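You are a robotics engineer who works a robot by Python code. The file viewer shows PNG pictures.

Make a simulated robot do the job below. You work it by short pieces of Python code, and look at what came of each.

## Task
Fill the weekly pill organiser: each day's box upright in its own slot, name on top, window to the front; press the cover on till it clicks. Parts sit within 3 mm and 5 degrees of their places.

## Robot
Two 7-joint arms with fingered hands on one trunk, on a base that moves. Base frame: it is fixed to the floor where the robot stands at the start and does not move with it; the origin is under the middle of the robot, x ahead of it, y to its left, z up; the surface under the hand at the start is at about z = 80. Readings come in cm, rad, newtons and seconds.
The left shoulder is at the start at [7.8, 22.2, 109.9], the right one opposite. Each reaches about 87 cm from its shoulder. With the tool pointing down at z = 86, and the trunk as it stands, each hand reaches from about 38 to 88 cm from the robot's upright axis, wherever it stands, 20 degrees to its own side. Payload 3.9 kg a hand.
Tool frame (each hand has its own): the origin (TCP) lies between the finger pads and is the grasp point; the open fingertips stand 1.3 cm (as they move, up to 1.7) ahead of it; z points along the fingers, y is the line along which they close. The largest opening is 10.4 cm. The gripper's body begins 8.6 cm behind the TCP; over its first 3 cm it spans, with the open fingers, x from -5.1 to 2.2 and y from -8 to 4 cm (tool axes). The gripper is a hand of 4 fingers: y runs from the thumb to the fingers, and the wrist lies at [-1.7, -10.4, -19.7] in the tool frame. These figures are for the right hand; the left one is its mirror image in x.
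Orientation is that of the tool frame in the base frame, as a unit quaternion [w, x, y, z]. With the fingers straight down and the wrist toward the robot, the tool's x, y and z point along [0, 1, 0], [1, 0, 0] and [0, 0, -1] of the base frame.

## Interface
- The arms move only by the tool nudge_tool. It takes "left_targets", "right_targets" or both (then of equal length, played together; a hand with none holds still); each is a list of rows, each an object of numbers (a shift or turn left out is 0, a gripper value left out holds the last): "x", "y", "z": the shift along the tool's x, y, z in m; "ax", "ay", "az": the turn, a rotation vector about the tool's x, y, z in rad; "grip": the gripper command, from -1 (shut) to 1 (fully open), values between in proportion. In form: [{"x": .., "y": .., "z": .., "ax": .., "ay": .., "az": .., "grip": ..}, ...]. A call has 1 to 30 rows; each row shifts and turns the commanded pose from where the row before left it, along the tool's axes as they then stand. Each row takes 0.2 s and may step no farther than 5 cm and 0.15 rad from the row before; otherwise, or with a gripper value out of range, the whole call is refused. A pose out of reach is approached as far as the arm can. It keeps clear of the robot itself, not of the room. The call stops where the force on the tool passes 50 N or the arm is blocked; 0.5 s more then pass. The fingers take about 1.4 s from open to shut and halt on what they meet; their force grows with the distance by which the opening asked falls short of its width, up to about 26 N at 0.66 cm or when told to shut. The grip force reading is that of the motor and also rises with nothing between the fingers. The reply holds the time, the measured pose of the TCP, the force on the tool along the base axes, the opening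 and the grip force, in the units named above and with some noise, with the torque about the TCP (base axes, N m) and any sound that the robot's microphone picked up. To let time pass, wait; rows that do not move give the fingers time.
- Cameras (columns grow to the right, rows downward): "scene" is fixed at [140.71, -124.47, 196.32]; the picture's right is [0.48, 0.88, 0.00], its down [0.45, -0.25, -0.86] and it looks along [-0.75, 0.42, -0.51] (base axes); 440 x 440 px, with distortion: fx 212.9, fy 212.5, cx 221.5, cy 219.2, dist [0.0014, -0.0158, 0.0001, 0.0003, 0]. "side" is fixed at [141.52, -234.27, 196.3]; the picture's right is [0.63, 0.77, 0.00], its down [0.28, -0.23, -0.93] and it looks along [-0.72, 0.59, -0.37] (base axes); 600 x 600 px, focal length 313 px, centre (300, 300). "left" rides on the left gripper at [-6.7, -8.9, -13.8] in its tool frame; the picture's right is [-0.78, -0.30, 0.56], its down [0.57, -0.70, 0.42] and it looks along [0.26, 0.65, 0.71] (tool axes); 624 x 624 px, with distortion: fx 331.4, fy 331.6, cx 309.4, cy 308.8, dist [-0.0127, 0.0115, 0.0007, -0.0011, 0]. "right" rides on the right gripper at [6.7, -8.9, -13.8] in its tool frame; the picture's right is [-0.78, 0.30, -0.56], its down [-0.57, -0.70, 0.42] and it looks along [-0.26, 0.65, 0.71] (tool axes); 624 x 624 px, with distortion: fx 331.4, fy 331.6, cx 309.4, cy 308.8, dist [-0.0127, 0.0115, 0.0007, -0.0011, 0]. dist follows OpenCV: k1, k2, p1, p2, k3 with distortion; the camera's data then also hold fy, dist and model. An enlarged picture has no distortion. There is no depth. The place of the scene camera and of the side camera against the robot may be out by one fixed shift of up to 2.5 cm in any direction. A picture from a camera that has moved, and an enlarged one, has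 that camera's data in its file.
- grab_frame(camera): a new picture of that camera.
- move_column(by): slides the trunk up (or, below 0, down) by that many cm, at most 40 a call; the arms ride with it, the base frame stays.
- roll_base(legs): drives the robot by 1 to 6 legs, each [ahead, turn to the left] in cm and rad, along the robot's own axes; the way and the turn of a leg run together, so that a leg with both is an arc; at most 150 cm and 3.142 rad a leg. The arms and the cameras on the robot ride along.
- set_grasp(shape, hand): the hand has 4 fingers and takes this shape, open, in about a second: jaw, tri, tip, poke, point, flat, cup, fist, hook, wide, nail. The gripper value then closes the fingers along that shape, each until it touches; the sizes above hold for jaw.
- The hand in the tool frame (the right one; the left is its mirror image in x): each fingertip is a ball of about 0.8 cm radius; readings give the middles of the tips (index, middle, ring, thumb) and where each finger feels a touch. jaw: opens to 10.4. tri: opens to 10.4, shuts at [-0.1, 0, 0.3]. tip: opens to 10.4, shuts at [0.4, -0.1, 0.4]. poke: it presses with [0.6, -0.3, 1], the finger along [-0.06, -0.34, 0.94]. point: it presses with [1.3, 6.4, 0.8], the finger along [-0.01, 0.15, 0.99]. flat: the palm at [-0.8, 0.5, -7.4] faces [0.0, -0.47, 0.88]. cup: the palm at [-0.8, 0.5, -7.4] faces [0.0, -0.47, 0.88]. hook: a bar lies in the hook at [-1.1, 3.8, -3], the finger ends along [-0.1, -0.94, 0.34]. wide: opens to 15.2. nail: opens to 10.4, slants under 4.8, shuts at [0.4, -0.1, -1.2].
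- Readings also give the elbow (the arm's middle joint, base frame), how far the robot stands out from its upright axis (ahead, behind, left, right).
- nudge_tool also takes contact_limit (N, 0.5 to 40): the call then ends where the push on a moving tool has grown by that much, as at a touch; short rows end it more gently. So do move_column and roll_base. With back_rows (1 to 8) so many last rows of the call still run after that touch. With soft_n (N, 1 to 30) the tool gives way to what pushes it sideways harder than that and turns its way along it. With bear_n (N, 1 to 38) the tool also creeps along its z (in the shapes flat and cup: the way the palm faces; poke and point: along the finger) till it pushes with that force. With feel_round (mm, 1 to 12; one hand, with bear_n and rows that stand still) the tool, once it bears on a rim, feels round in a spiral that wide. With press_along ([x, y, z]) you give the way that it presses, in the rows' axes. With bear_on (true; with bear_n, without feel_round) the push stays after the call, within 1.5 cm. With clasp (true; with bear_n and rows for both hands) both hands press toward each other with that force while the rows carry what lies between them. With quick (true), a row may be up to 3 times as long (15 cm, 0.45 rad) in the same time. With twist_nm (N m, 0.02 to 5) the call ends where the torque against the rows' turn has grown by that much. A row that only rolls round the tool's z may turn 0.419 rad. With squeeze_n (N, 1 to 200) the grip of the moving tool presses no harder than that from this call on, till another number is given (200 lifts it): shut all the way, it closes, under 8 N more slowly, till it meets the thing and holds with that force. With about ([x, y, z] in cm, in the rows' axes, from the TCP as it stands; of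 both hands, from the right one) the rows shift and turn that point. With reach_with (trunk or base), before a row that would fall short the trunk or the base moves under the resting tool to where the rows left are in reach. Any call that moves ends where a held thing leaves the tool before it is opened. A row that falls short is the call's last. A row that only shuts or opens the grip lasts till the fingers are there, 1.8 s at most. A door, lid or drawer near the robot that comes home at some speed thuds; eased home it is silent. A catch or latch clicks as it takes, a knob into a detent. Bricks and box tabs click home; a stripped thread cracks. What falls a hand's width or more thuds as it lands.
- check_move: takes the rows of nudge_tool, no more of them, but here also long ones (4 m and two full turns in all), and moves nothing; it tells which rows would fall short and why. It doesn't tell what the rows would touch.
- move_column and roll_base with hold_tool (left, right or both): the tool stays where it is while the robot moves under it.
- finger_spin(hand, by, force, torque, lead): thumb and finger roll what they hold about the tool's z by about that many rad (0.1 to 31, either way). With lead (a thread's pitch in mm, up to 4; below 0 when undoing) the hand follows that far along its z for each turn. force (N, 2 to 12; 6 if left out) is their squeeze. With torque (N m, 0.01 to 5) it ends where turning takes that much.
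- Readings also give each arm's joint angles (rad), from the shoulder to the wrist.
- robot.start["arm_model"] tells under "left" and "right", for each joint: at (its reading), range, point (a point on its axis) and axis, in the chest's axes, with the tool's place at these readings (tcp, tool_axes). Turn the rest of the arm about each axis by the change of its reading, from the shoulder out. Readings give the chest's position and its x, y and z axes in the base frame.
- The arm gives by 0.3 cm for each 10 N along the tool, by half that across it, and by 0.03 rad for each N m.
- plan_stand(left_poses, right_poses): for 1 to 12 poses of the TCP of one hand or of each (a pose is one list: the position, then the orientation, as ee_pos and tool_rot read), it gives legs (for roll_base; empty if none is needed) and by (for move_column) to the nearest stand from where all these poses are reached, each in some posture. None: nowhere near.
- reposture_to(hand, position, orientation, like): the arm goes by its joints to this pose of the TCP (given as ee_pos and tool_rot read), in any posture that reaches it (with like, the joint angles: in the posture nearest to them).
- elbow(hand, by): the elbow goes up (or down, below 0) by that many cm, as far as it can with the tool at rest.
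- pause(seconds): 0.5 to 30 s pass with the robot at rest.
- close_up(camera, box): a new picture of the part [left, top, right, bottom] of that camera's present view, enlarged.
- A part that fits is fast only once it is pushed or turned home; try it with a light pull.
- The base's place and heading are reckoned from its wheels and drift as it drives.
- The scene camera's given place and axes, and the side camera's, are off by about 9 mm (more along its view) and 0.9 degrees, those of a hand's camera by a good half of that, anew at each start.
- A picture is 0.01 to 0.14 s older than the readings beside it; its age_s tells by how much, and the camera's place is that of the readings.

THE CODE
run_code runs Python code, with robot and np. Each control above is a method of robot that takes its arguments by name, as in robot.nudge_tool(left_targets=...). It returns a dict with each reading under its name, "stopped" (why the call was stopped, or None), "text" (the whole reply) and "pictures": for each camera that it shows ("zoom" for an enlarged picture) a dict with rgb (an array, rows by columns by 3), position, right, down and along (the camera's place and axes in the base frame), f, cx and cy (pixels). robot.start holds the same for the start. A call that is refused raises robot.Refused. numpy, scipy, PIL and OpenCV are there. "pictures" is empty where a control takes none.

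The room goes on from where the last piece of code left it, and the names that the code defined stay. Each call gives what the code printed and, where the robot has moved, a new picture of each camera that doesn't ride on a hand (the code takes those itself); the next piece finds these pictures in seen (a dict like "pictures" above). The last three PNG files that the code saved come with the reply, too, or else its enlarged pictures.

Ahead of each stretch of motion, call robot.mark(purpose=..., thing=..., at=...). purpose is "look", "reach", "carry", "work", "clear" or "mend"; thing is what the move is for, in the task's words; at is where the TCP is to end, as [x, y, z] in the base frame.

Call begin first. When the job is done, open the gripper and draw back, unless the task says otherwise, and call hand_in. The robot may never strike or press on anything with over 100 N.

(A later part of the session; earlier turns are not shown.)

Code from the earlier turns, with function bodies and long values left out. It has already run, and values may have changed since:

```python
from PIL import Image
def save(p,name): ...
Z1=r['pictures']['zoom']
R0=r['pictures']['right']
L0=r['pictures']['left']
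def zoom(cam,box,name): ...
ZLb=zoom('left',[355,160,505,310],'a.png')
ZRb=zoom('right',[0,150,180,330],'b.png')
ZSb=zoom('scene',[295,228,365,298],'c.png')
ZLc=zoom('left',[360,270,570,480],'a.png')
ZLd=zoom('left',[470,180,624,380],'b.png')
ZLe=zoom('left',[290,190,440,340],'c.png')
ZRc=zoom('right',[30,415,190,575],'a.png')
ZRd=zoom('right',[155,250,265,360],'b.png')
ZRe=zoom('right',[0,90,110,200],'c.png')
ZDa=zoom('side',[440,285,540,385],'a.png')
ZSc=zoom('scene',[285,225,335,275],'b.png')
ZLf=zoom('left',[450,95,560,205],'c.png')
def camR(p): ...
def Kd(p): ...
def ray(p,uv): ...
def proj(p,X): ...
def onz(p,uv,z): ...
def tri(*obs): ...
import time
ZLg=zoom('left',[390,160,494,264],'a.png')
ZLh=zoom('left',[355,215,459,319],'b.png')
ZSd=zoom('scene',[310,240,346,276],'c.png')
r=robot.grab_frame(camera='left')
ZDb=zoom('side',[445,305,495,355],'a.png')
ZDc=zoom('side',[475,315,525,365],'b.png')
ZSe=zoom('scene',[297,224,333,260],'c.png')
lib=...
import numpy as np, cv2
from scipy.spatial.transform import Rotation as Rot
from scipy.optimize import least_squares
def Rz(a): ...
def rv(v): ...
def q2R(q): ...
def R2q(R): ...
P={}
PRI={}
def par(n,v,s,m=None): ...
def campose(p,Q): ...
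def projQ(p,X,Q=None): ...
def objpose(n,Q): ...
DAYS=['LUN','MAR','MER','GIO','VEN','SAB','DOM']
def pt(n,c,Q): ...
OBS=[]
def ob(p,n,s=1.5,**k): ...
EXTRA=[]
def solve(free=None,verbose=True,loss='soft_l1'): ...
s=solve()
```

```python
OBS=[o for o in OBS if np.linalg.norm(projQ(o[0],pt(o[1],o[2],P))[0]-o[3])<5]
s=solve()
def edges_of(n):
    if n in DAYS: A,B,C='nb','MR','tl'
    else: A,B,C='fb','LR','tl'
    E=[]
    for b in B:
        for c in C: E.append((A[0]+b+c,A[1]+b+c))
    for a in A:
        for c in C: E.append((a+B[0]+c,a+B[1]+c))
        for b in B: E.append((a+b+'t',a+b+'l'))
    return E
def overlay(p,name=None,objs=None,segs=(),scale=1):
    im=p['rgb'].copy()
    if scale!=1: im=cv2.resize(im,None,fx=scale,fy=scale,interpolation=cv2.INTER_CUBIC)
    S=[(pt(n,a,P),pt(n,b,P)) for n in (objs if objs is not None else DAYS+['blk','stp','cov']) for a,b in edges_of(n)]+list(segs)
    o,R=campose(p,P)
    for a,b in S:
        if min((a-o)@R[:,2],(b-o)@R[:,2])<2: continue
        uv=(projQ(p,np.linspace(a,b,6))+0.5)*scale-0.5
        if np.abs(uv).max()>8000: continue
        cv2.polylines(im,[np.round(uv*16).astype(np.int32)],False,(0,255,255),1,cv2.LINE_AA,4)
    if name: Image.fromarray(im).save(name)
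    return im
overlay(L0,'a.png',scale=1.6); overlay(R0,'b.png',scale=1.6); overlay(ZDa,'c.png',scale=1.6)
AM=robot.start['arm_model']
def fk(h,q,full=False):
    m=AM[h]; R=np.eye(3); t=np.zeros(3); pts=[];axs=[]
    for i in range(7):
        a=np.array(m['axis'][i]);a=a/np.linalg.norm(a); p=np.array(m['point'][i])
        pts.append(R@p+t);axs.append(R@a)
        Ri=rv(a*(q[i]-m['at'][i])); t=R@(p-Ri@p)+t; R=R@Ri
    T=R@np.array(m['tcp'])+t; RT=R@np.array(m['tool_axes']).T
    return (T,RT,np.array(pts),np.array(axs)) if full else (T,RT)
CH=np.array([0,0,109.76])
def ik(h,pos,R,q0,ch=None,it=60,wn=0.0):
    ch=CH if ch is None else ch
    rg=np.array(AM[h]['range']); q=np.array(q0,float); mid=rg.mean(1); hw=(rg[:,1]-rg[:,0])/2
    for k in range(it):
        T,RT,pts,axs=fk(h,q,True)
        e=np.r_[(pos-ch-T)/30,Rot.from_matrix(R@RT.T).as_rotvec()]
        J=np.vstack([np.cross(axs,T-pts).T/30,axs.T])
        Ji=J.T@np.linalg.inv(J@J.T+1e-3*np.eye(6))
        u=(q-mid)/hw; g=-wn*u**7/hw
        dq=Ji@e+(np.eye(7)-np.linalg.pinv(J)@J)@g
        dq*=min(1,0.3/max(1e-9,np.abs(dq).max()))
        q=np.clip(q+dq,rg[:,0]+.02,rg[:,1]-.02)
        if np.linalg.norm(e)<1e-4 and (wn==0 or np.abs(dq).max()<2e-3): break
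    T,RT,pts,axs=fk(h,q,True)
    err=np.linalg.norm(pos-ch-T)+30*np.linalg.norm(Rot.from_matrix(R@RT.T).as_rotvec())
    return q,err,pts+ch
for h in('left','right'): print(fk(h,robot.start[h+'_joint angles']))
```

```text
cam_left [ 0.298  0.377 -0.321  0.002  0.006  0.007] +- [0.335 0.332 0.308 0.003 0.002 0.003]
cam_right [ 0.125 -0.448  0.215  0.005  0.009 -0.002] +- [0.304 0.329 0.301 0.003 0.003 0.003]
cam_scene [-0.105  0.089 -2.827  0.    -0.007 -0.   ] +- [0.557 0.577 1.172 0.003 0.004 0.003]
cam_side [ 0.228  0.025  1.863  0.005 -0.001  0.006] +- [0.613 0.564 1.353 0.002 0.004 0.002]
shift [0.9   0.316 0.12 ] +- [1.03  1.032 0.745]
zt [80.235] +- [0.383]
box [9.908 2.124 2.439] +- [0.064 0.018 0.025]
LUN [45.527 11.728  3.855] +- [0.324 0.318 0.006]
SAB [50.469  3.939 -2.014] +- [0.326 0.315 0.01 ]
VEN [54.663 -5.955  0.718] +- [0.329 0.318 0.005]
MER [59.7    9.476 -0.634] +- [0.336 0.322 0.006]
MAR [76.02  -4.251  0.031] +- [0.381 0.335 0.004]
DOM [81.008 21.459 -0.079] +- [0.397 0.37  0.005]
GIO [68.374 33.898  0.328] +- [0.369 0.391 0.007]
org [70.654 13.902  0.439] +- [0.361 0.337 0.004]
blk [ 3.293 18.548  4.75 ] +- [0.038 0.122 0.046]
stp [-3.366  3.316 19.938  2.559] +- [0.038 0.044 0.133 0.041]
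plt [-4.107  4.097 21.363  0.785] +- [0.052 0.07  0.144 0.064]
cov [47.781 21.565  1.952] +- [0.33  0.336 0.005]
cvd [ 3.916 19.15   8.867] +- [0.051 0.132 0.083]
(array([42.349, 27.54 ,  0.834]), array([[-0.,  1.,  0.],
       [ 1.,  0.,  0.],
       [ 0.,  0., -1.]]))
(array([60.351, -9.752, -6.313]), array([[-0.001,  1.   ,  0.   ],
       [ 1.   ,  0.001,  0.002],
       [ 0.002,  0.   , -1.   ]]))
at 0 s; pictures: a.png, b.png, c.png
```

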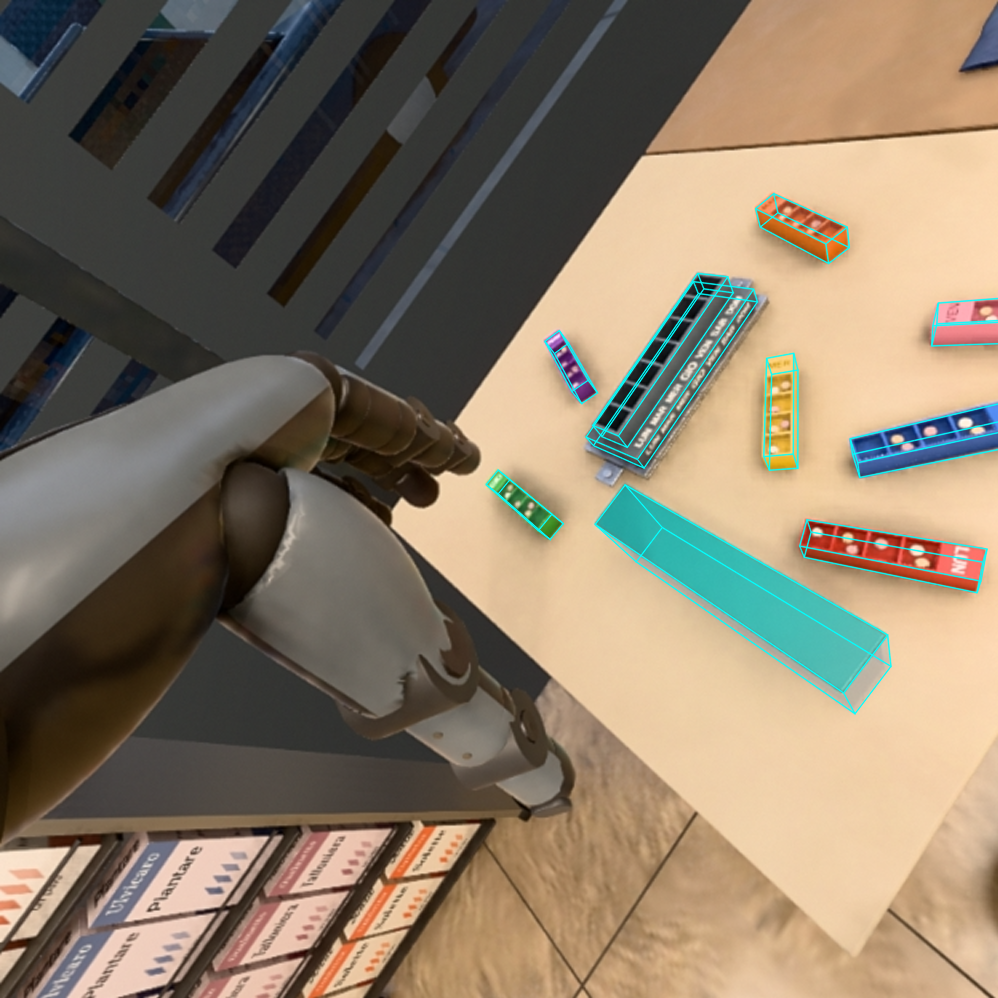

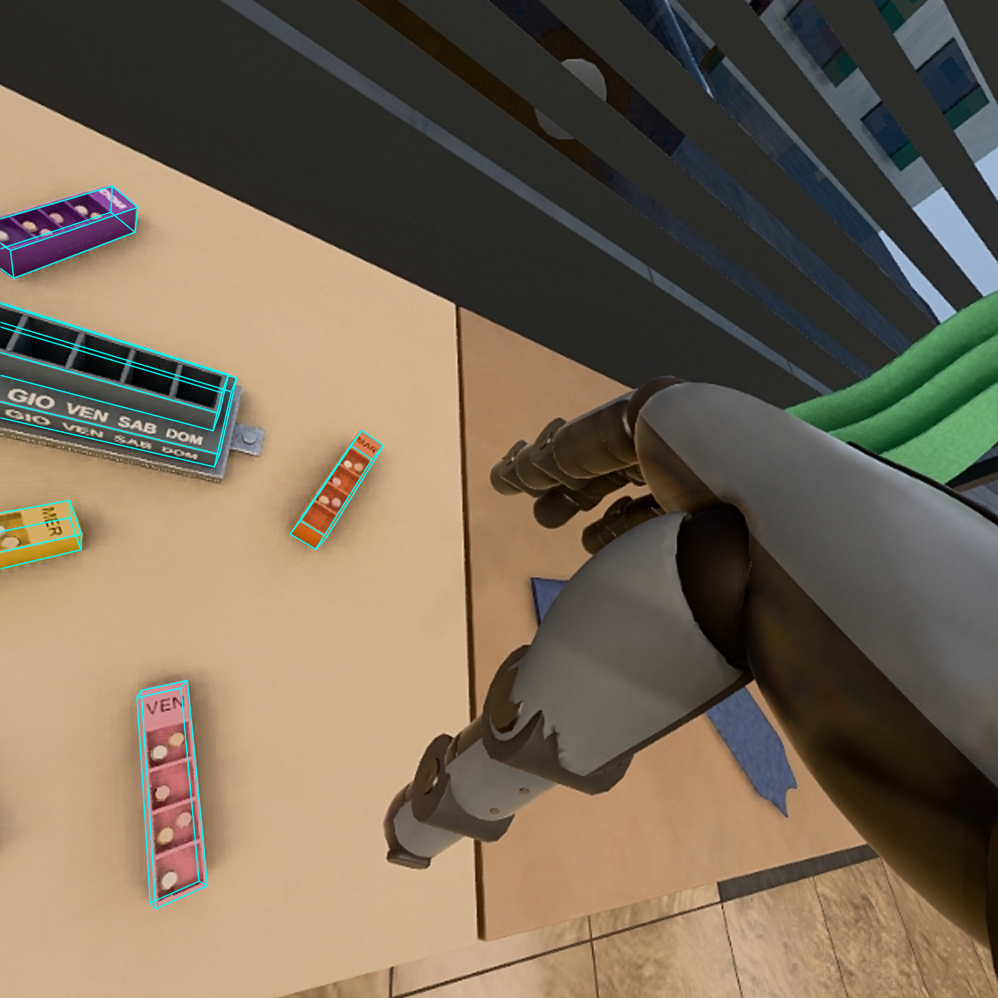

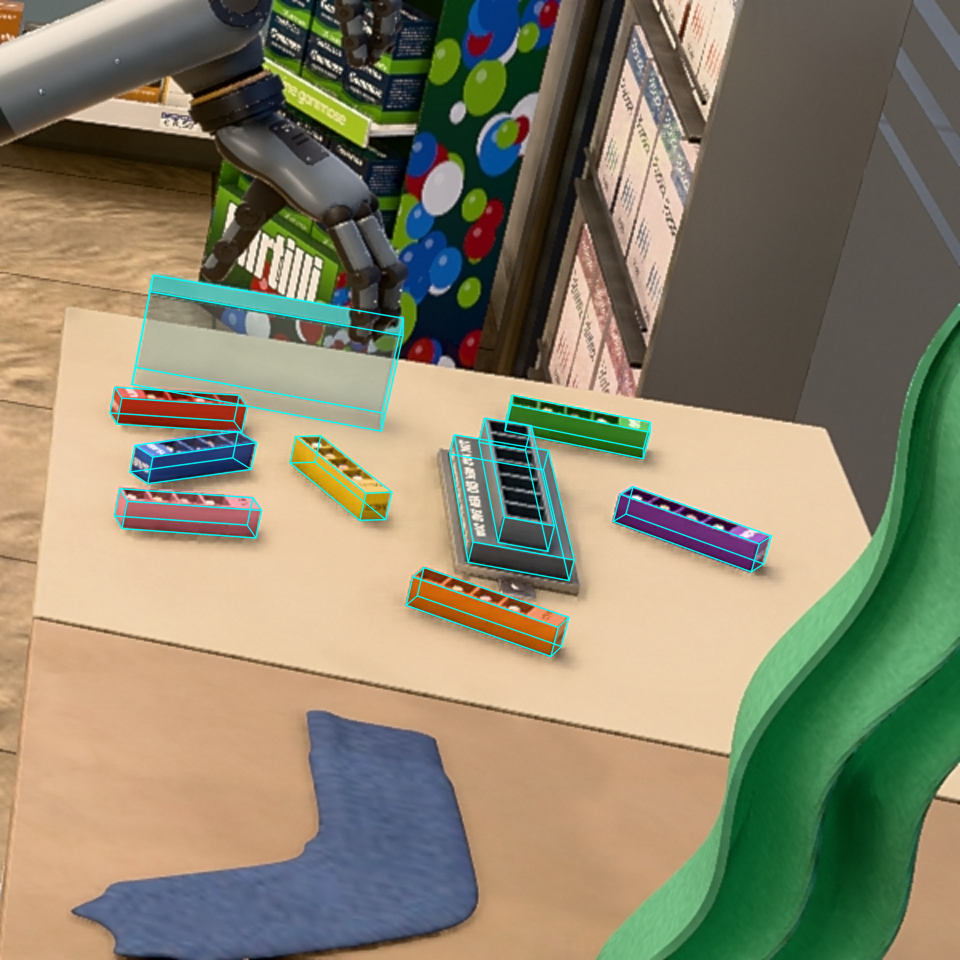

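```python
PITCH=2.6
def toolrel(h,opt,al):
    # tool axes in the box frame (x=u toward name, y=M side, z=window normal)
    z=np.array([-np.sin(al),0,-np.cos(al)]); x=np.array([-np.cos(al),0,np.sin(al)])
    if (h=='right')!=(opt=='b'): x=-x
    return np.c_[x,np.cross(z,x),z]
def slot_frame(n,Q=None):
    Q=P if Q is None else Q
    o,R=objpose('org',Q); i=DAYS.index(n)
    c=o+R@np.array([0,(3-i)*PITCH,Q['blk'][2]])
    return c,np.c_[[0,0,1],R[:,1],-R[:,0]]
def pickplace(n,h,opt,al):
    o,R=objpose(n,P); T=toolrel(h,opt,al)
    pk=o+R@np.array([4.2,0,1.2]); c,Rs=slot_frame(n)
    return (pk,R@T),(c+[0,0,8.5],Rs@T)
def margin(h,q):
    rg=np.array(AM[h]['range']); return np.minimum(q-rg[:,0],rg[:,1]-q)
def follow(h,q,A,B,ch=None,N=12,rvec=None):
    w=Rot.from_matrix(B[1]@A[1].T).as_rotvec() if rvec is None else rvec; worst=0;mm=9
    for t in np.linspace(0,1,N+1)[1:]:
        q,e,pts=ik(h,A[0]+(B[0]-A[0])*t,rv(w*t)@A[1],q,ch,it=25,wn=0.3); worst=max(worst,e);mm=min(mm,margin(h,q).min())
    return q,worst,mm,pts
rng=np.random.default_rng(0)
def best(h,pose,ch=None,n=14):
    rg=np.array(AM[h]['range']); out=[]
    for k in range(n):
        q0=np.array(AM[h]['at']) if k==0 else np.r_[np.array(AM[h]['at'])[:4]+rng.normal(0,.3,4),rng.uniform(rg[4:,0],rg[4:,1])*.8]
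        q,e,pts=ik(h,*pose,q0,ch,it=50,wn=0.3)
        if e<0.3: out.append((margin(h,q).min(),q,pts))
    out.sort(key=lambda a:-a[0]); return out
t0=time.time()
for h in('right','left'):
  for opt in 'ab':
    for al in (0,25,45):
        pk,pl=pickplace('GIO',h,opt,np.radians(al))
        o=best(h,pl,n=8)
        print(h,opt,al,'place',(round(o[0][0],2),o[0][1],o[0][2][3]) if o else None)
print(time.time()-t0)
```

```text
right a 0 place (np.float64(0.44), array([ 1.665,  0.055, -2.125,  1.162,  0.364, -1.474, -2.37 ]), array([ 36.49 , -12.284, 110.102]))
right a 25 place (np.float64(0.5), array([ 1.888,  0.096, -1.856,  1.02 , -2.305,  1.266,  0.045]), array([ 35.552, -10.93 , 117.301]))
right a 45 place (np.float64(0.51), array([ 1.814,  0.105, -1.624,  0.831, -2.163,  1.337, -0.493]), array([ 35.99 , -11.485, 115.932]))
right b 0 place (np.float64(0.95), array([ 1.045,  0.549, -1.104,  1.515,  1.628,  0.013, -2.03 ]), array([ 34.241, -30.275,  99.456]))
right b 25 place (np.float64(0.98), array([ 1.334,  0.58 , -1.444,  1.192, -0.398,  0.261,  0.551]), array([ 36.879, -28.634, 106.722]))
right b 45 place (np.float64(0.89), array([ 1.436,  0.484, -1.185,  1.224,  1.814, -0.68 , -1.436]), array([ 37.843, -25.061, 109.596]))
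left a 0 place (np.float64(0.3), array([ 0.737, -0.097, -0.36 ,  1.228,  1.769,  1.697, -0.316]), array([28.08 , 15.741, 89.904]))
left a 25 place (np.float64(0.31), array([ 1.841,  0.304, -2.053,  0.955, -1.964,  1.702,  0.239]), array([ 37.208,  17.24 , 117.604]))
left a 45 place (np.float64(0.26), array([ 1.783,  0.398, -1.828,  0.864, -1.917,  1.742, -0.125]), array([ 37.552,  19.932, 117.286]))
left b 0 place (np.float64(0.81), array([ 0.571,  0.778, -0.86 ,  1.707, -0.72 , -0.637,  0.106]), array([24.163, 39.323, 92.948]))
left b 25 place (np.float64(0.65), array([ 0.633,  0.754, -0.726,  1.861,  0.1  , -0.846, -0.341]), array([25.883, 38.616, 93.963]))
left b 45 place (np.float64(0.71), array([ 0.694,  0.613, -0.503,  1.801,  0.538, -1.122, -0.57 ]), array([28.191, 35.216, 93.533]))
5.835299968719482
at 0 s; pictures: none, as the robot has not moved
```

```python
t0=time.time()
for dz in (0,12):
 ch=CH+[0,0,dz]
 for n in DAYS:
  for h in('right','left'):
    row=[]
    for al in (0,20,40):
        pk,pl=pickplace(n,h,'b',np.radians(al))
        o=best(h,pk,ch,n=5)
        if not o: row.append(f'{al}: none'); continue
        q,w,mm,pts=follow(h,o[0][1],pk,pl,ch,N=8)
        row.append(f'{al}: m={o[0][0]:.2f} q567={np.round(o[0][1][4:],1)} path err {w:.1f} m {mm:.2f}')
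    print(dz,n,h,' | '.join(row))
print(time.time()-t0)
```

```text
0 LUN right 0: m=0.45 q567=[-1.6  1.6 -0.6] path err 28.6 m 0.02 | 20: m=0.48 q567=[-1.9  1.5 -0.2] path err 35.8 m 0.02 | 40: m=0.48 q567=[-2.2  1.5  0.2] path err 20.9 m 0.02
0 LUN left 0: m=0.34 q567=[-1.2  1.7  0.2] path err 0.0 m 0.53 | 20: m=0.35 q567=[-1.3  1.7  0.5] path err 0.0 m 0.23 | 40: m=0.34 q567=[-1.3  1.7  0.8] path err 0.0 m 0.31
0 MAR right 0: none | 20: none | 40: none
0 MAR left 0: none | 20: none | 40: none
0 MER right 0: m=1.00 q567=[ 1.2 -0.8  0.3] path err 0.0 m 0.71 | 20: m=0.90 q567=[ 1.6 -1.  -0. ] path err 0.0 m 0.92 | 40: m=0.31 q567=[-1.3  1.3  2.5] path err 0.0 m 0.42
0 MER left 0: m=0.36 q567=[-0.3  1.6  1. ] path err 0.0 m 0.11 | 20: none | 40: none
0 GIO right 0: none | 20: none | 40: none
0 GIO left 0: none | 20: none | 40: none
0 VEN right 0: m=0.61 q567=[-0.6  1.4  1.2] path err 0.0 m 0.74 | 20: none | 40: none
0 VEN left 0: m=0.69 q567=[ 0.9 -1.   0.4] path err 0.0 m 0.60 | 20: m=0.85 q567=[ 1.4 -1.   0.2] path err 0.0 m 0.64 | 40: m=0.95 q567=[ 1.9 -0.9 -0. ] path err 0.0 m 0.70
0 SAB right 0: m=0.56 q567=[-2.   1.4 -1.1] path err 42.9 m 0.02 | 20: m=0.44 q567=[-2.4  1.4 -0.9] path err 16.2 m 0.02 | 40: m=0.33 q567=[-0.4 -1.2  1.4] path err 0.0 m 0.38
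0 SAB left 0: m=0.26 q567=[ 2.2 -1.8 -2.4] path err 0.0 m 0.47 | 20: m=0.16 q567=[-1.   1.8  0.6] path err 1.2 m 0.02 | 40: m=0.10 q567=[ 2.2 -1.9 -2.1] path err 0.0 m 0.26
0 DOM right 0: none | 20: none | 40: none
0 DOM left 0: none | 20: none | 40: none
12 LUN right 0: m=0.45 q567=[-1.9  1.6 -0.6] path err 34.1 m 0.02 | 20: m=0.52 q567=[-2.2  1.5 -0.2] path err 36.9 m 0.02 | 40: m=0.50 q567=[-0.7 -1.5  2.5] path err 0.0 m 0.59
12 LUN left 0: m=0.41 q567=[ 1.8 -1.6 -2.6] path err 0.0 m 0.40 | 20: m=0.34 q567=[-1.5  1.7  0.5] path err 0.0 m 0.22 | 40: m=0.32 q567=[-1.5  1.7  0.8] path err 0.0 m 0.46
12 MAR right 0: none | 20: none | 40: none
12 MAR left 0: none | 20: none | 40: none
12 MER right 0: m=0.82 q567=[ 1.  -0.7  0.2] path err 0.0 m 0.47 | 20: m=0.73 q567=[ 1.7 -0.8 -0.3] path err 0.0 m 0.78 | 40: none
12 MER left 0: none | 20: none | 40: none
12 GIO right 0: none | 20: none | 40: none
12 GIO left 0: none | 20: none | 40: none
12 VEN right 0: m=0.58 q567=[ 1.9 -1.4 -1.7] path err 0.0 m 0.08 | 20: none | 40: none
12 VEN left 0: m=0.72 q567=[ 0.6 -1.1  0.1] path err 0.0 m 0.76 | 20: m=0.88 q567=[ 1.2 -0.9  0. ] path err 0.0 m 0.84 | 40: m=0.66 q567=[ 1.4 -1.2 -0.3] path err 0.0 m 0.74
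12 SAB right 0: m=0.57 q567=[-2.3  1.4 -1. ] path err 46.3 m 0.02 | 20: m=0.62 q567=[-0.3 -1.4  1.7] path err 0.0 m 0.58 | 40: m=0.58 q567=[-0.4 -1.   2.2] path err 0.0 m 0.65
12 SAB left 0: m=0.30 q567=[ 1.9 -1.7 -2.5] path err 0.0 m 0.07 | 20: m=0.24 q567=[ 1.9 -1.8 -2.3] path err 0.0 m 0.49 | 40: none
12 DOM right 0: none | 20: none | 40: none
12 DOM left 0: none | 20: none | 40: none
36.12989377975464
at 0 s; pictures: none, as the robot has not moved
```

```python
ZDd=zoom('side',[350,240,540,430],'a.png'); ZDd['cam']='side'
ZSf=zoom('scene',[220,160,380,320],'b.png'); ZSf['cam']='scene'
def rayQ(p,uv):
    K,d=Kd(p); n=cv2.undistortPoints(np.array([[uv]],float),K,d)[0,0]
    o,R=campose(p,P); v=R@np.array([n[0],n[1],1.]); return o,v/np.linalg.norm(v)
def onzQ(p,uv,z):
    o,v=rayQ(p,uv); return o+v*(z-o[2])/v[2]
zt=P['zt'][0]
print(onzQ(L0,(535,596),zt),onzQ(L0,(404,96),zt),onzQ(R0,(302,587),zt),onzQ(R0,(170,623),zt),onzQ(L0,(246,322),zt))
print(robot.plan_stand(left_poses=[list(pickplace('DOM','left','b',0)[0][0])+R2q(pickplace('DOM','left','b',0)[0][1])]))
```

```text
[27.968 27.804 80.235] [106.873  -3.727  80.235] [ 54.239 -28.163  80.235] [ 48.607 -16.353  80.235] [80.666 51.156 80.235]
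{'stopped': None, 'text': 'legs: [[0.0, -0.244], [30.92, 0.0], [0.0, -0.017]]\nby: 0.0', 'legs': [[0.0, -0.244], [30.92, 0.0], [0.0, -0.017]], 'by': 0.0, 'pictures': {}}
at 0 s; pictures: scene, side, a.png, b.png
```

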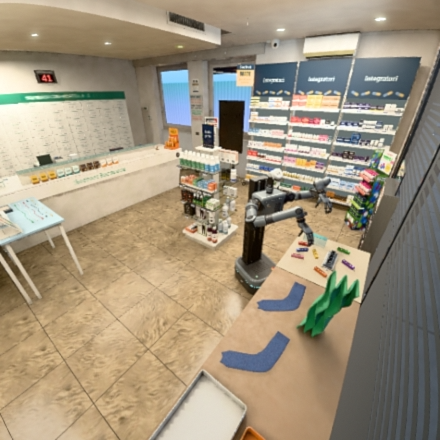

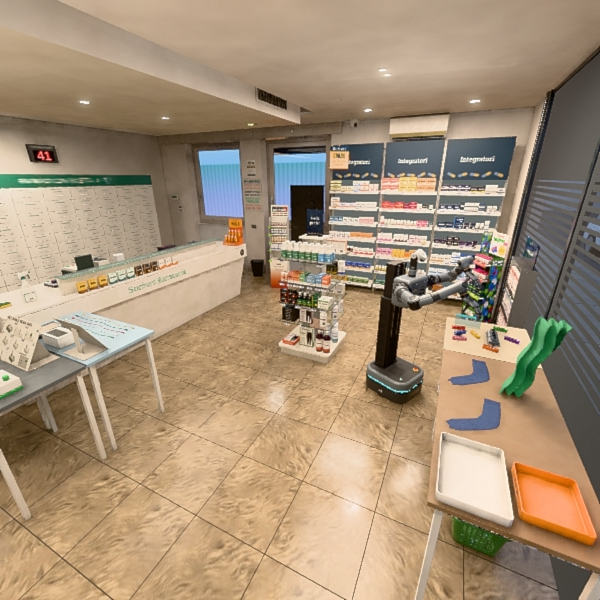

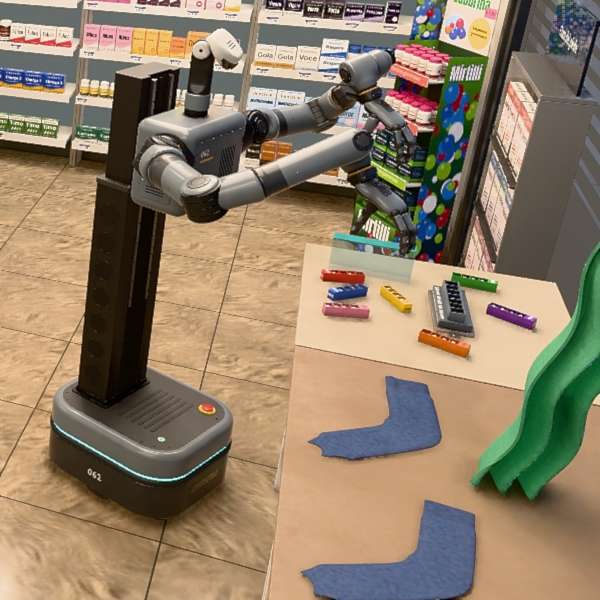

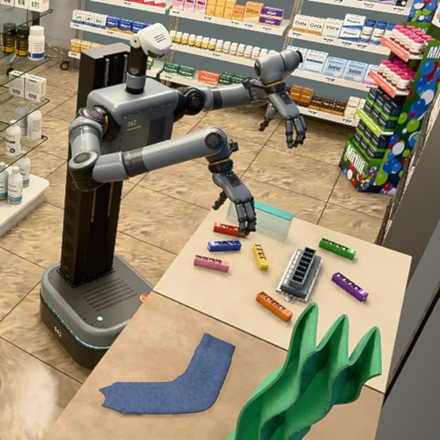

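```python
def triQ(*obs):
    A=np.zeros((3,3));b=np.zeros(3);rs=[]
    for p,uv in obs:
        o,v=rayQ(p,uv);M=np.eye(3)-np.outer(v,v);A+=M;b+=M@o;rs.append((o,M))
    X=np.linalg.solve(A,b); return X,[round(float(np.linalg.norm(M@(X-o))),2) for o,M in rs]
print(triQ((ZDd,(162,439)),(ZSf,(106,312))))
ZDe=zoom('side',[360,335,460,435],'a.png'); ZDe['cam']='side'
ZSg=zoom('scene',[225,240,295,310],'b.png'); ZSg['cam']='scene'
def rect(x0,x1,y0,y1,z):
    c=[np.array(v,float) for v in[(x0,y0,z),(x1,y0,z),(x1,y1,z),(x0,y1,z)]]; return [(c[i],c[(i+1)%4]) for i in range(4)]
S=rect(-23.5,23.5,-22,22,25)+rect(-23.5,23.5,-22,22,3)
for c in [(28,27.8),(54.2,-28.2)]: S.append((np.array([*c,80.]),np.array([*c,0.])))
overlay(ZDe,'a.png',objs=[],segs=S,scale=1.5);overlay(ZSg,'b.png',objs=[],segs=S,scale=2)
ZDf=zoom('side',[400,470,520,590],'c.png'); ZDf['cam']='side'
```

```text
(array([10.441, -5.027, 20.908]), [0.74, 0.74])
at 0 s; pictures: a.png, b.png, c.png
```

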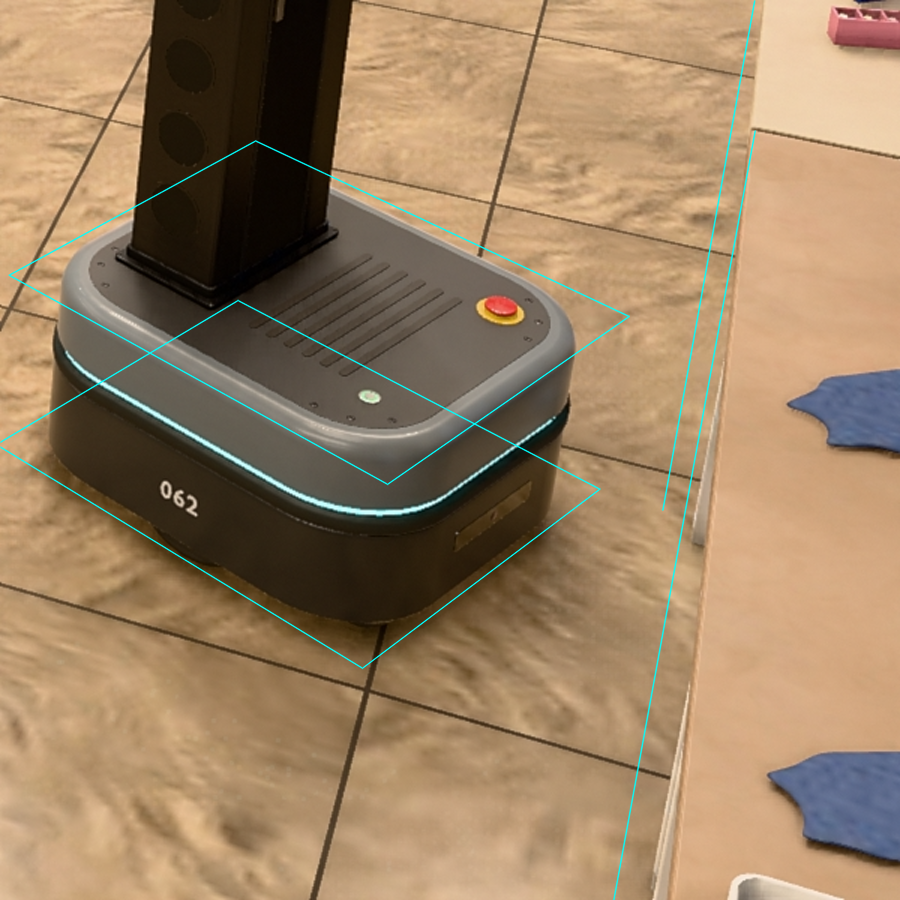

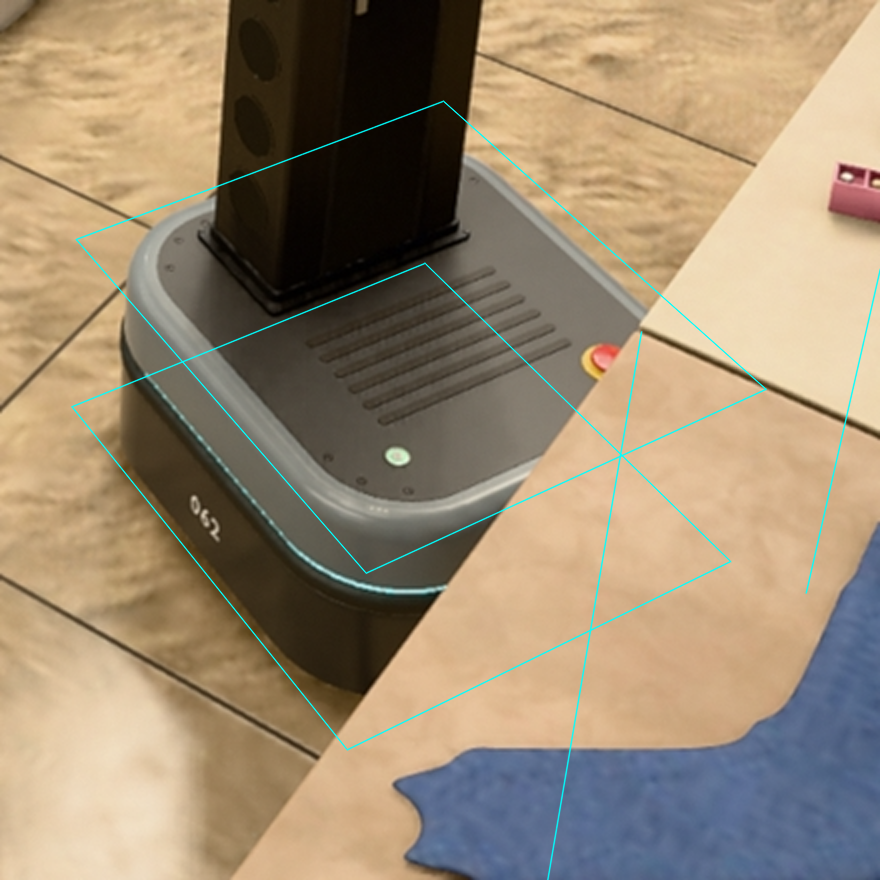

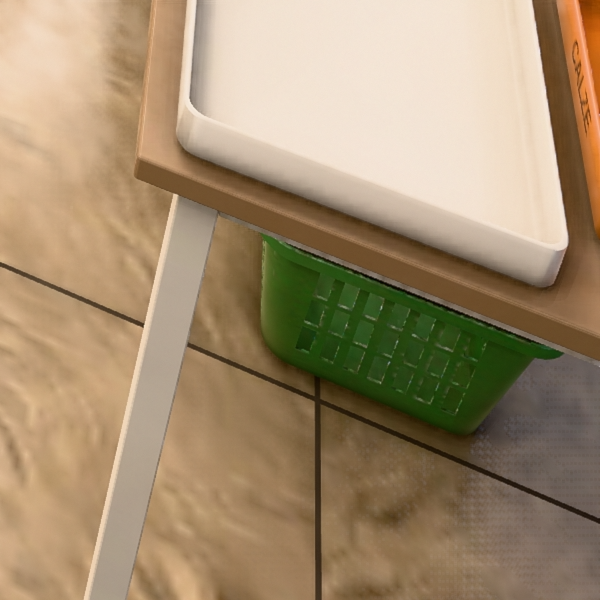

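```python
print(onzQ(ZDe,(700/1.5,545/1.5),0),onzQ(ZDe,(694/1.5,543/1.5),0))
def skew(a): return np.array([[0,-a[2],a[1]],[a[2],0,-a[0]],[-a[1],a[0],0]])
def fkB(h,q):
    m=AM[h];N=len(q);R=np.tile(np.eye(3),(N,1,1));t=np.zeros((N,3));pts=np.zeros((N,7,3));axs=np.zeros((N,7,3))
    for i in range(7):
        a=np.array(m['axis'][i]);a=a/np.linalg.norm(a);p=np.array(m['point'][i]);K=skew(a)
        pts[:,i]=R@p+t;axs[:,i]=R@a;d=(q[:,i]-m['at'][i])[:,None,None]
        Ri=np.eye(3)+np.sin(d)*K+(1-np.cos(d))*(K@K)
        t=np.einsum('nij,nj->ni',R,p-Ri@p)+t;R=R@Ri
    return R@np.array(m['tcp'])+t,R@np.array(m['tool_axes']).T,pts,axs
def ikB(h,pos,R,q,it=40,wn=0.25):
    rg=np.array(AM[h]['range']);mid=rg.mean(1);hw=(rg[:,1]-rg[:,0])/2;q=q.copy()
    for k in range(it+1):
        T,RT,pts,axs=fkB(h,q)
        e=np.c_[(pos-T)/30,Rot.from_matrix(R@RT.transpose(0,2,1)).as_rotvec()]
        if k==it: break
        J=np.concatenate([np.cross(axs,T[:,None]-pts).transpose(0,2,1)/30,axs.transpose(0,2,1)],1)
        Ji=J.transpose(0,2,1)@np.linalg.inv(J@J.transpose(0,2,1)+2e-3*np.eye(6))
        u=(q-mid)/hw;g=-(wn if k<it-4 else 0)*u**7/hw
        dq=np.einsum('nij,nj->ni',Ji,e-np.einsum('nij,nj->ni',J,g))+g
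        dq*=np.minimum(1,0.35/np.maximum(1e-9,np.abs(dq).max(1)))[:,None]
        q=np.clip(q+dq,rg[:,0]+.02,rg[:,1]-.02)
    err=30*np.linalg.norm(e,axis=1); mg=np.minimum(q-rg[:,0],rg[:,1]-q).min(1)
    return q,err,mg,pts
stands=np.array([(x,y,th,dz) for x in(14,20,26) for y in(-10,-4,2) for th in(-0.2,0.1,0.4) for dz in(0,10)],float)
def tochest(pose,S):
    Rs=np.array([Rz(t) for t in S[:,2]]); c=np.c_[S[:,0],S[:,1],CH[2]+S[:,3]]
    return np.einsum('nji,nj->ni',Rs,pose[0]-c),Rs.transpose(0,2,1)@pose[1]
def score(h,pose,S,ns=5):
    p,R=tochest(pose,S);rg=np.array(AM[h]['range']);N=len(S)
    seeds=np.array([[1.0,0.6,-1.0,1.5,a,b,c] for a,b,c in[(0,0.5,0),(1.5,-1,0),(-1.5,1,0),(-1.5,-1,1.5),(1.5,1,-1.5)]])[:ns]
    q,e,m,pts=ikB(h,np.repeat(p,ns,0),np.repeat(R,ns,0),np.tile(seeds,(N,1)))
    m=np.where(e<0.4,m,-e/30).reshape(N,ns); return m.max(1)
t0=time.time();SC={}
for n in DAYS:
    for h in('right','left'):
        for al in(0,20):
            pk,pl=pickplace(n,h,'b',np.radians(al))
            SC[n,h,al]=np.minimum(score(h,pk,stands),score(h,pl,stands))
print(time.time()-t0)
tot=np.min([np.max([SC[n,h,0] for h in('right','left')],0) for n in DAYS],0)
for i in np.argsort(-tot)[:14]:
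    print(stands[i],round(tot[i],2),' '.join(f"{n}:R{SC[n,'right',0][i]:.2f}/{SC[n,'right',20][i]:.2f},L{SC[n,'left',0][i]:.2f}/{SC[n,'left',20][i]:.2f}" for n in DAYS))
```

```text
[33.653 25.348  0.   ] [33.075 25.17   0.   ]
20.69683861732483
[20.  -4.   0.4 10. ] 0.47 LUN:R0.42/0.29,L0.56/0.42 MAR:R0.67/0.46,L-0.09/-0.30 MER:R0.39/0.40,L0.63/0.44 GIO:R-0.02/-0.24,L0.67/-0.10 VEN:R0.60/0.47,L0.46/0.52 SAB:R0.37/0.24,L0.47/0.32 DOM:R0.60/-0.10,L-0.23/-0.41
[ 26.  -10.    0.4  10. ] 0.45 LUN:R0.17/0.14,L0.45/0.31 MAR:R0.69/0.50,L0.49/-0.07 MER:R0.35/0.45,L0.51/0.34 GIO:R-0.09/-0.27,L0.52/-0.03 VEN:R0.53/0.38,L0.28/0.31 SAB:R0.44/0.39,L0.59/0.36 DOM:R0.56/-0.06,L-0.11/-0.27
[26.  -4.   0.4 10. ] 0.43 LUN:R0.27/0.30,L0.44/0.27 MAR:R0.57/0.35,L0.46/-0.10 MER:R0.24/0.32,L0.50/0.29 GIO:R0.50/-0.11,L0.53/0.30 VEN:R0.43/0.31,L0.30/0.35 SAB:R0.39/0.29,L0.51/0.35 DOM:R0.46/0.32,L-0.07/-0.24
[14.  -4.   0.4  0. ] 0.43 LUN:R0.49/0.42,L0.47/0.36 MAR:R0.57/0.44,L-0.19/-0.40 MER:R0.48/0.29,L0.56/0.16 GIO:R-0.08/-0.28,L0.61/-0.18 VEN:R0.53/0.49,L0.48/0.52 SAB:R0.23/0.08,L0.43/0.32 DOM:R0.44/-0.18,L-0.33/-0.52
[ 20.  -10.    0.4   0. ] 0.43 LUN:R0.43/0.36,L0.38/0.33 MAR:R0.54/0.40,L0.38/-0.16 MER:R0.44/0.36,L0.41/0.33 GIO:R-0.12/-0.27,L0.43/-0.11 VEN:R0.47/0.39,L0.20/0.29 SAB:R0.40/0.24,L0.47/0.33 DOM:R0.43/-0.13,L-0.20/-0.40
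[26.   2.   0.4 10. ] 0.4 LUN:R0.35/0.27,L0.45/0.24 MAR:R0.44/0.25,L0.29/-0.17 MER:R0.15/0.24,L0.53/0.30 GIO:R0.42/0.24,L0.54/0.35 VEN:R0.38/0.25,L0.42/0.41 SAB:R0.23/0.17,L0.40/0.16 DOM:R0.42/0.28,L-0.04/-0.23
[20.   2.   0.4 10. ] 0.35 LUN:R0.49/0.35,L0.49/0.32 MAR:R0.57/0.39,L-0.13/-0.35 MER:R0.32/0.23,L0.65/0.37 GIO:R0.54/-0.09,L0.70/-0.02 VEN:R0.54/0.38,L0.57/0.58 SAB:R0.23/0.11,L0.35/0.13 DOM:R0.54/-0.01,L-0.21/-0.41
[20.  -4.   0.4  0. ] 0.35 LUN:R0.42/0.27,L0.34/0.25 MAR:R0.41/0.27,L0.27/-0.20 MER:R0.30/0.31,L0.38/0.22 GIO:R0.38/-0.13,L0.41/0.24 VEN:R0.35/0.30,L0.28/0.31 SAB:R0.22/0.05,L0.52/0.36 DOM:R0.37/0.32,L-0.16/-0.35
[14.   2.   0.4  0. ] 0.34 LUN:R0.42/0.30,L0.47/0.34 MAR:R0.44/0.40,L-0.25/-0.44 MER:R0.39/0.21,L0.60/-0.02 GIO:R0.46/-0.14,L0.66/-0.12 VEN:R0.46/0.43,L0.59/0.58 SAB:R0.09/-0.19,L0.34/0.19 DOM:R0.48/-0.11,L-0.32/-0.53
[20.   2.   0.1 10. ] 0.33 LUN:R0.32/0.40,L0.43/0.22 MAR:R0.74/0.57,L0.47/-0.11 MER:R0.36/0.43,L0.52/0.28 GIO:R-0.12/-0.33,L0.56/0.33 VEN:R0.72/0.61,L0.38/0.38 SAB:R0.37/0.20,L0.63/0.39 DOM:R-0.05/-0.25,L0.33/-0.20
[14.   2.  -0.2 10. ] 0.32 LUN:R0.23/0.36,L0.41/0.22 MAR:R-0.09/-0.29,L0.44/-0.07 MER:R0.77/0.83,L0.49/0.27 GIO:R-0.69/-0.91,L0.53/0.30 VEN:R0.82/0.56,L0.32/0.35 SAB:R0.55/0.43,L0.62/0.40 DOM:R-0.47/-0.61,L0.32/-0.22
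[20.  -4.  -0.2 10. ] 0.31 LUN:R0.06/0.30,L0.31/0.18 MAR:R0.58/-0.16,L0.32/0.16 MER:R0.68/0.72,L0.33/0.15 GIO:R-0.89/-1.01,L0.36/0.16 VEN:R0.81/0.67,L0.17/0.18 SAB:R0.38/0.47,L0.44/0.21 DOM:R-0.55/-0.63,L0.48/-0.09
[26.   2.   0.1 10. ] 0.31 LUN:R0.24/0.37,L0.31/0.10 MAR:R0.62/0.42,L0.34/0.12 MER:R0.23/0.27,L0.38/0.15 GIO:R0.20/-0.22,L0.43/0.20 VEN:R0.57/0.43,L0.26/0.25 SAB:R0.32/0.20,L0.53/0.31 DOM:R0.56/-0.08,L0.59/-0.04
[26.  -4.   0.1 10. ] 0.31 LUN:R0.13/0.35,L0.31/0.14 MAR:R0.75/0.55,L0.32/0.14 MER:R0.37/0.49,L0.35/0.14 GIO:R-0.30/-0.40,L0.38/0.16 VEN:R0.65/0.50,L0.14/0.18 SAB:R0.42/0.34,L0.46/0.23 DOM:R0.36/-0.18,L0.51/-0.08
at 0 s; pictures: none, as the robot has not moved
```

```python
robot.mark(purpose='reach',thing='MER box',at=[63.1,7.0,81.5])
r=robot.set_grasp(shape='tip',hand='right'); print(r['text'])
r=robot.grab_frame(camera='right'); save(r['pictures']['right'],'a.png')
zoom('scene',[285,205,335,255],'b.png'); zoom('side',[445,280,495,330],'c.png');
```

```text
t: 0.9
left_ee_pos: [42.45, 27.46, 110.56]
left_tool_rot: [-0.001, 0.707, 0.707, 0.0]
left_wrist_force: [-0.1, 0.2, -0.9]
left_ft_torque: [-0.01, -0.02, 0.02]
left_finger_gap: 10.4
left_grasp_force: 0.1
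left_shape: jaw
left_fingertips: [[-1.18, 5.91, 0.27], [1.16, 5.99, 0.42], [3.56, 6.03, 0.0], [-0.01, -6.0, 0.11]]
left_joint angles: [0.41, 1.468, 0.37, 2.093, -1.646, 1.747, -2.552]
left_elbow: [14.28, 50.46, 109.65]
right_ee_pos: [60.32, -9.73, 103.37]
right_tool_rot: [0.0, 0.707, 0.707, 0.0]
right_wrist_force: [0.0, -0.4, -0.4]
right_ft_torque: [0.02, 0.02, 0.04]
right_finger_gap: 9.81
right_grasp_force: 0.0
right_shape: tip
right_fingertips: [[1.18, 5.9, 0.33], [-1.12, -0.3, -4.12], [-3.03, -0.65, -5.05], [0.04, -6.05, 0.1]]
right_joint angles: [1.299, 0.974, -0.752, 1.649, -2.056, 1.564, -2.318]
right_elbow: [32.14, -39.05, 112.06]
trunk travel left (down, up): [-55.0, 39.0]
robot x, y, heading: [-0.02, -0.11, -0.001]
stands out: [67.1, 23.5, 57.8, 46.6]
chest position: [-0.08, 0.1, 109.76]
chest axes: [[1.0, 0.0, -0.0001], [0.0, 1.0, -0.0001], [0.0001, 0.0001, 1.0]]
at 1 s; pictures: scene, side, a.png, b.png, c.png
```

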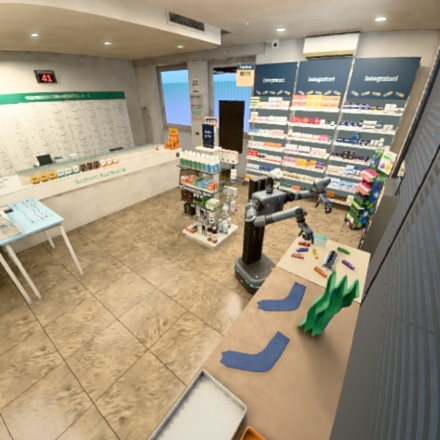

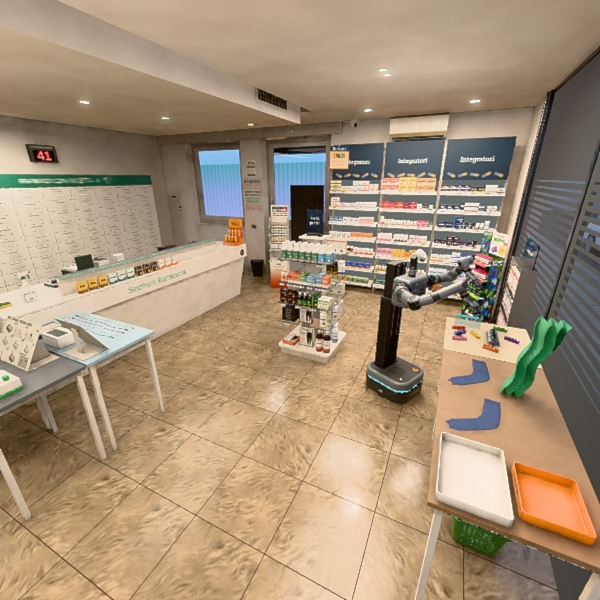

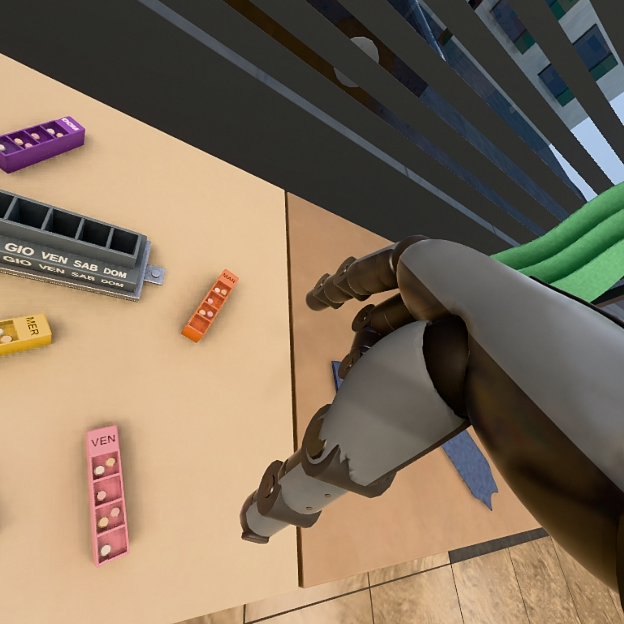

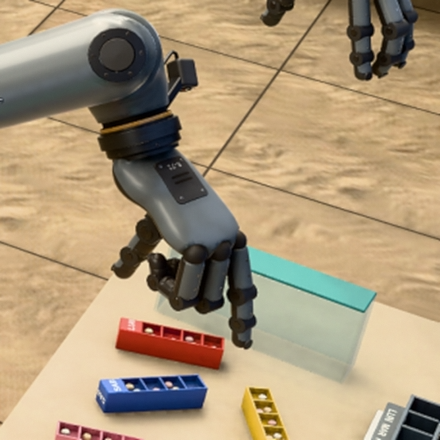

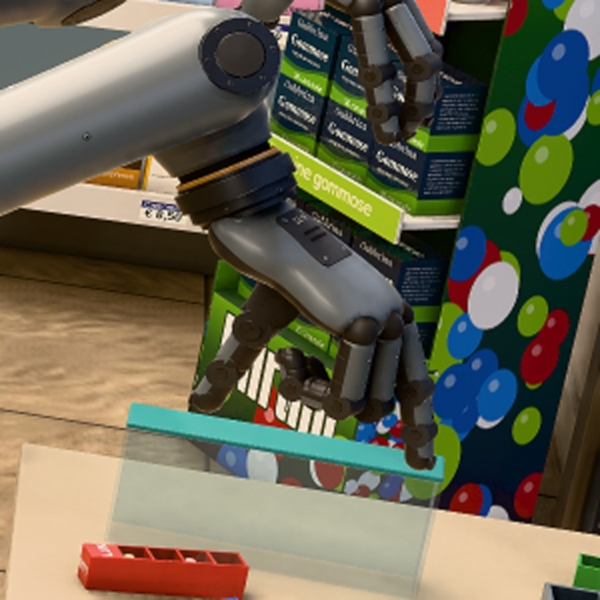

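```python
LAST=r0=None
def upd(r):
    global LAST
    if 'right_ee_pos' in r: LAST=r
    return r
upd(robot.start)
def cur(h): return np.array(LAST[h+'_ee_pos'],float),q2R(LAST[h+'_tool_rot'])
def row(A,B,g=None):
    t=A[1].T@(B[0]-A[0])/100; w=Rot.from_matrix(A[1].T@B[1]).as_rotvec()
    d=dict(zip(('x','y','z','ax','ay','az'),[round(float(v),6) for v in np.r_[t,w]]))
    if g is not None: d['grip']=float(g)
    return d
def rows_of(A,poses,g=None):
    out=[]
    for i,B in enumerate(poses):
        out.append(row(A,B,None if g is None else (g[i] if np.ndim(g) else g))); A=B
    return out
def up(p,d): return (p[0]+np.array([0,0,d]),p[1])
def asfrom(pose,S):
    # pose as it would lie if the robot stood at S=(x,y,heading,dz) instead of here
    R=Rz(-S[2]); return (R@(pose[0]-np.array([S[0],S[1],S[3]])),R@pose[1])
def chk(h,poses):
    r=robot.check_move(**{h+'_targets':rows_of(cur(h),poses)}); return r
al=np.radians(20)
for dz in(0,10):
  S=(0,0,0,dz)
  pk,pl=pickplace('MER','right','b',al)
  for n in('SAB','LUN'):
    pk2,pl2=pickplace(n,'right','b',al)
    seq=[up(pk,8),pk,up(pk,10),up(pl,3),up(pk2,10),pk2,up(pk2,10),up(pl2,3)]
    try:
        r=chk('right',[asfrom(p,S) for p in seq]); print(dz,n,r)
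    except robot.Refused as e: print(dz,n,'refused',e)
```

```text
0 SAB {'stopped': None, 'text': 'right hand would fall short: row 1, 2, 3, 4, 5 (row 1: joint 7 at its end (1 is at the shoulder); short by 6.8 cm and 0.297 rad; another posture of the arm reaches the last pose; with reach_with the robot looks for a place from which the rows are in reach)\nright fingertips at the last pose, as now bent (base frame): [[70.3, 14.3, 95.3], [69.9, 7.4, 98.9], [69.8, 6.9, 101.0], [75.5, 3.8, 96.4]]', 'right hand would fall short': 'row 1, 2, 3, 4, 5 (row 1: joint 7 at its end (1 is at the shoulder); short by 6.8 cm and 0.297 rad; another posture of the arm reaches the last pose; with reach_with the robot looks for a place from which the rows are in reach)', 'right fingertips at the last pose, as now bent (base frame)': [[70.3, 14.3, 95.3], [69.9, 7.4, 98.9], [69.8, 6.9, 101.0], [75.5, 3.8, 96.4]], 'pictures': {}}
0 LUN {'stopped': None, 'text': 'right hand would fall short: row 1, 2, 3, 4, 5, 6, 7, 8 (row 1: joint 7 at its end (1 is at the shoulder); short by 6.8 cm and 0.297 rad; another posture of the arm reaches the last pose; with reach_with the robot looks for a place from which the rows are in reach)\nright fingertips at the last pose, as now bent (base frame): [[64.8, 26.1, 95.3], [64.4, 19.2, 98.9], [64.3, 18.7, 101.1], [70.0, 15.5, 96.5]]', 'right hand would fall short': 'row 1, 2, 3, 4, 5, 6, 7, 8 (row 1: joint 7 at its end (1 is at the shoulder); short by 6.8 cm and 0.297 rad; another posture of the arm reaches the last pose; with reach_with the robot looks for a place from which the rows are in reach)', 'right fingertips at the last pose, as now bent (base frame)': [[64.8, 26.1, 95.3], [64.4, 19.2, 98.9], [64.3, 18.7, 101.1], [70.0, 15.5, 96.5]], 'pictures': {}}
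10 SAB {'stopped': None, 'text': 'right hand would fall short: row 1, 2, 3, 4, 5, 6, 7, 8 (row 1: joint 7 at its end (1 is at the shoulder); short by 9.6 cm and 0.314 rad; another posture of the arm reaches the last pose; with reach_with the robot looks for a place from which the rows are in reach)\nright fingertips at the last pose, as now bent (base frame): [[70.3, 14.3, 85.3], [69.9, 7.4, 88.9], [69.8, 6.9, 91.0], [75.5, 3.8, 86.4]]', 'right hand would fall short': 'row 1, 2, 3, 4, 5, 6, 7, 8 (row 1: joint 7 at its end (1 is at the shoulder); short by 9.6 cm and 0.314 rad; another posture of the arm reaches the last pose; with reach_with the robot looks for a place from which the rows are in reach)', 'right fingertips at the last pose, as now bent (base frame)': [[70.3, 14.3, 85.3], [69.9, 7.4, 88.9], [69.8, 6.9, 91.0], [75.5, 3.8, 86.4]], 'pictures': {}}
10 LUN {'stopped': None, 'text': 'right hand would fall short: row 1, 2, 3, 4, 5, 6, 7, 8 (row 1: joint 7 at its end (1 is at the shoulder); short by 9.6 cm and 0.314 rad; another posture of the arm reaches the last pose; with reach_with the robot looks for a place from which the rows are in reach)\nright fingertips at the last pose, as now bent (base frame): [[64.8, 26.1, 85.3], [64.4, 19.2, 88.9], [64.3, 18.7, 91.1], [70.0, 15.5, 86.5]]', 'right hand would fall short': 'row 1, 2, 3, 4, 5, 6, 7, 8 (row 1: joint 7 at its end (1 is at the shoulder); short by 9.6 cm and 0.314 rad; another posture of the arm reaches the last pose; with reach_with the robot looks for a place from which the rows are in reach)', 'right fingertips at the last pose, as now bent (base frame)': [[64.8, 26.1, 85.3], [64.4, 19.2, 88.9], [64.3, 18.7, 91.1], [70.0, 15.5, 86.5]], 'pictures': {}}
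at 1 s; pictures: scene, side
```

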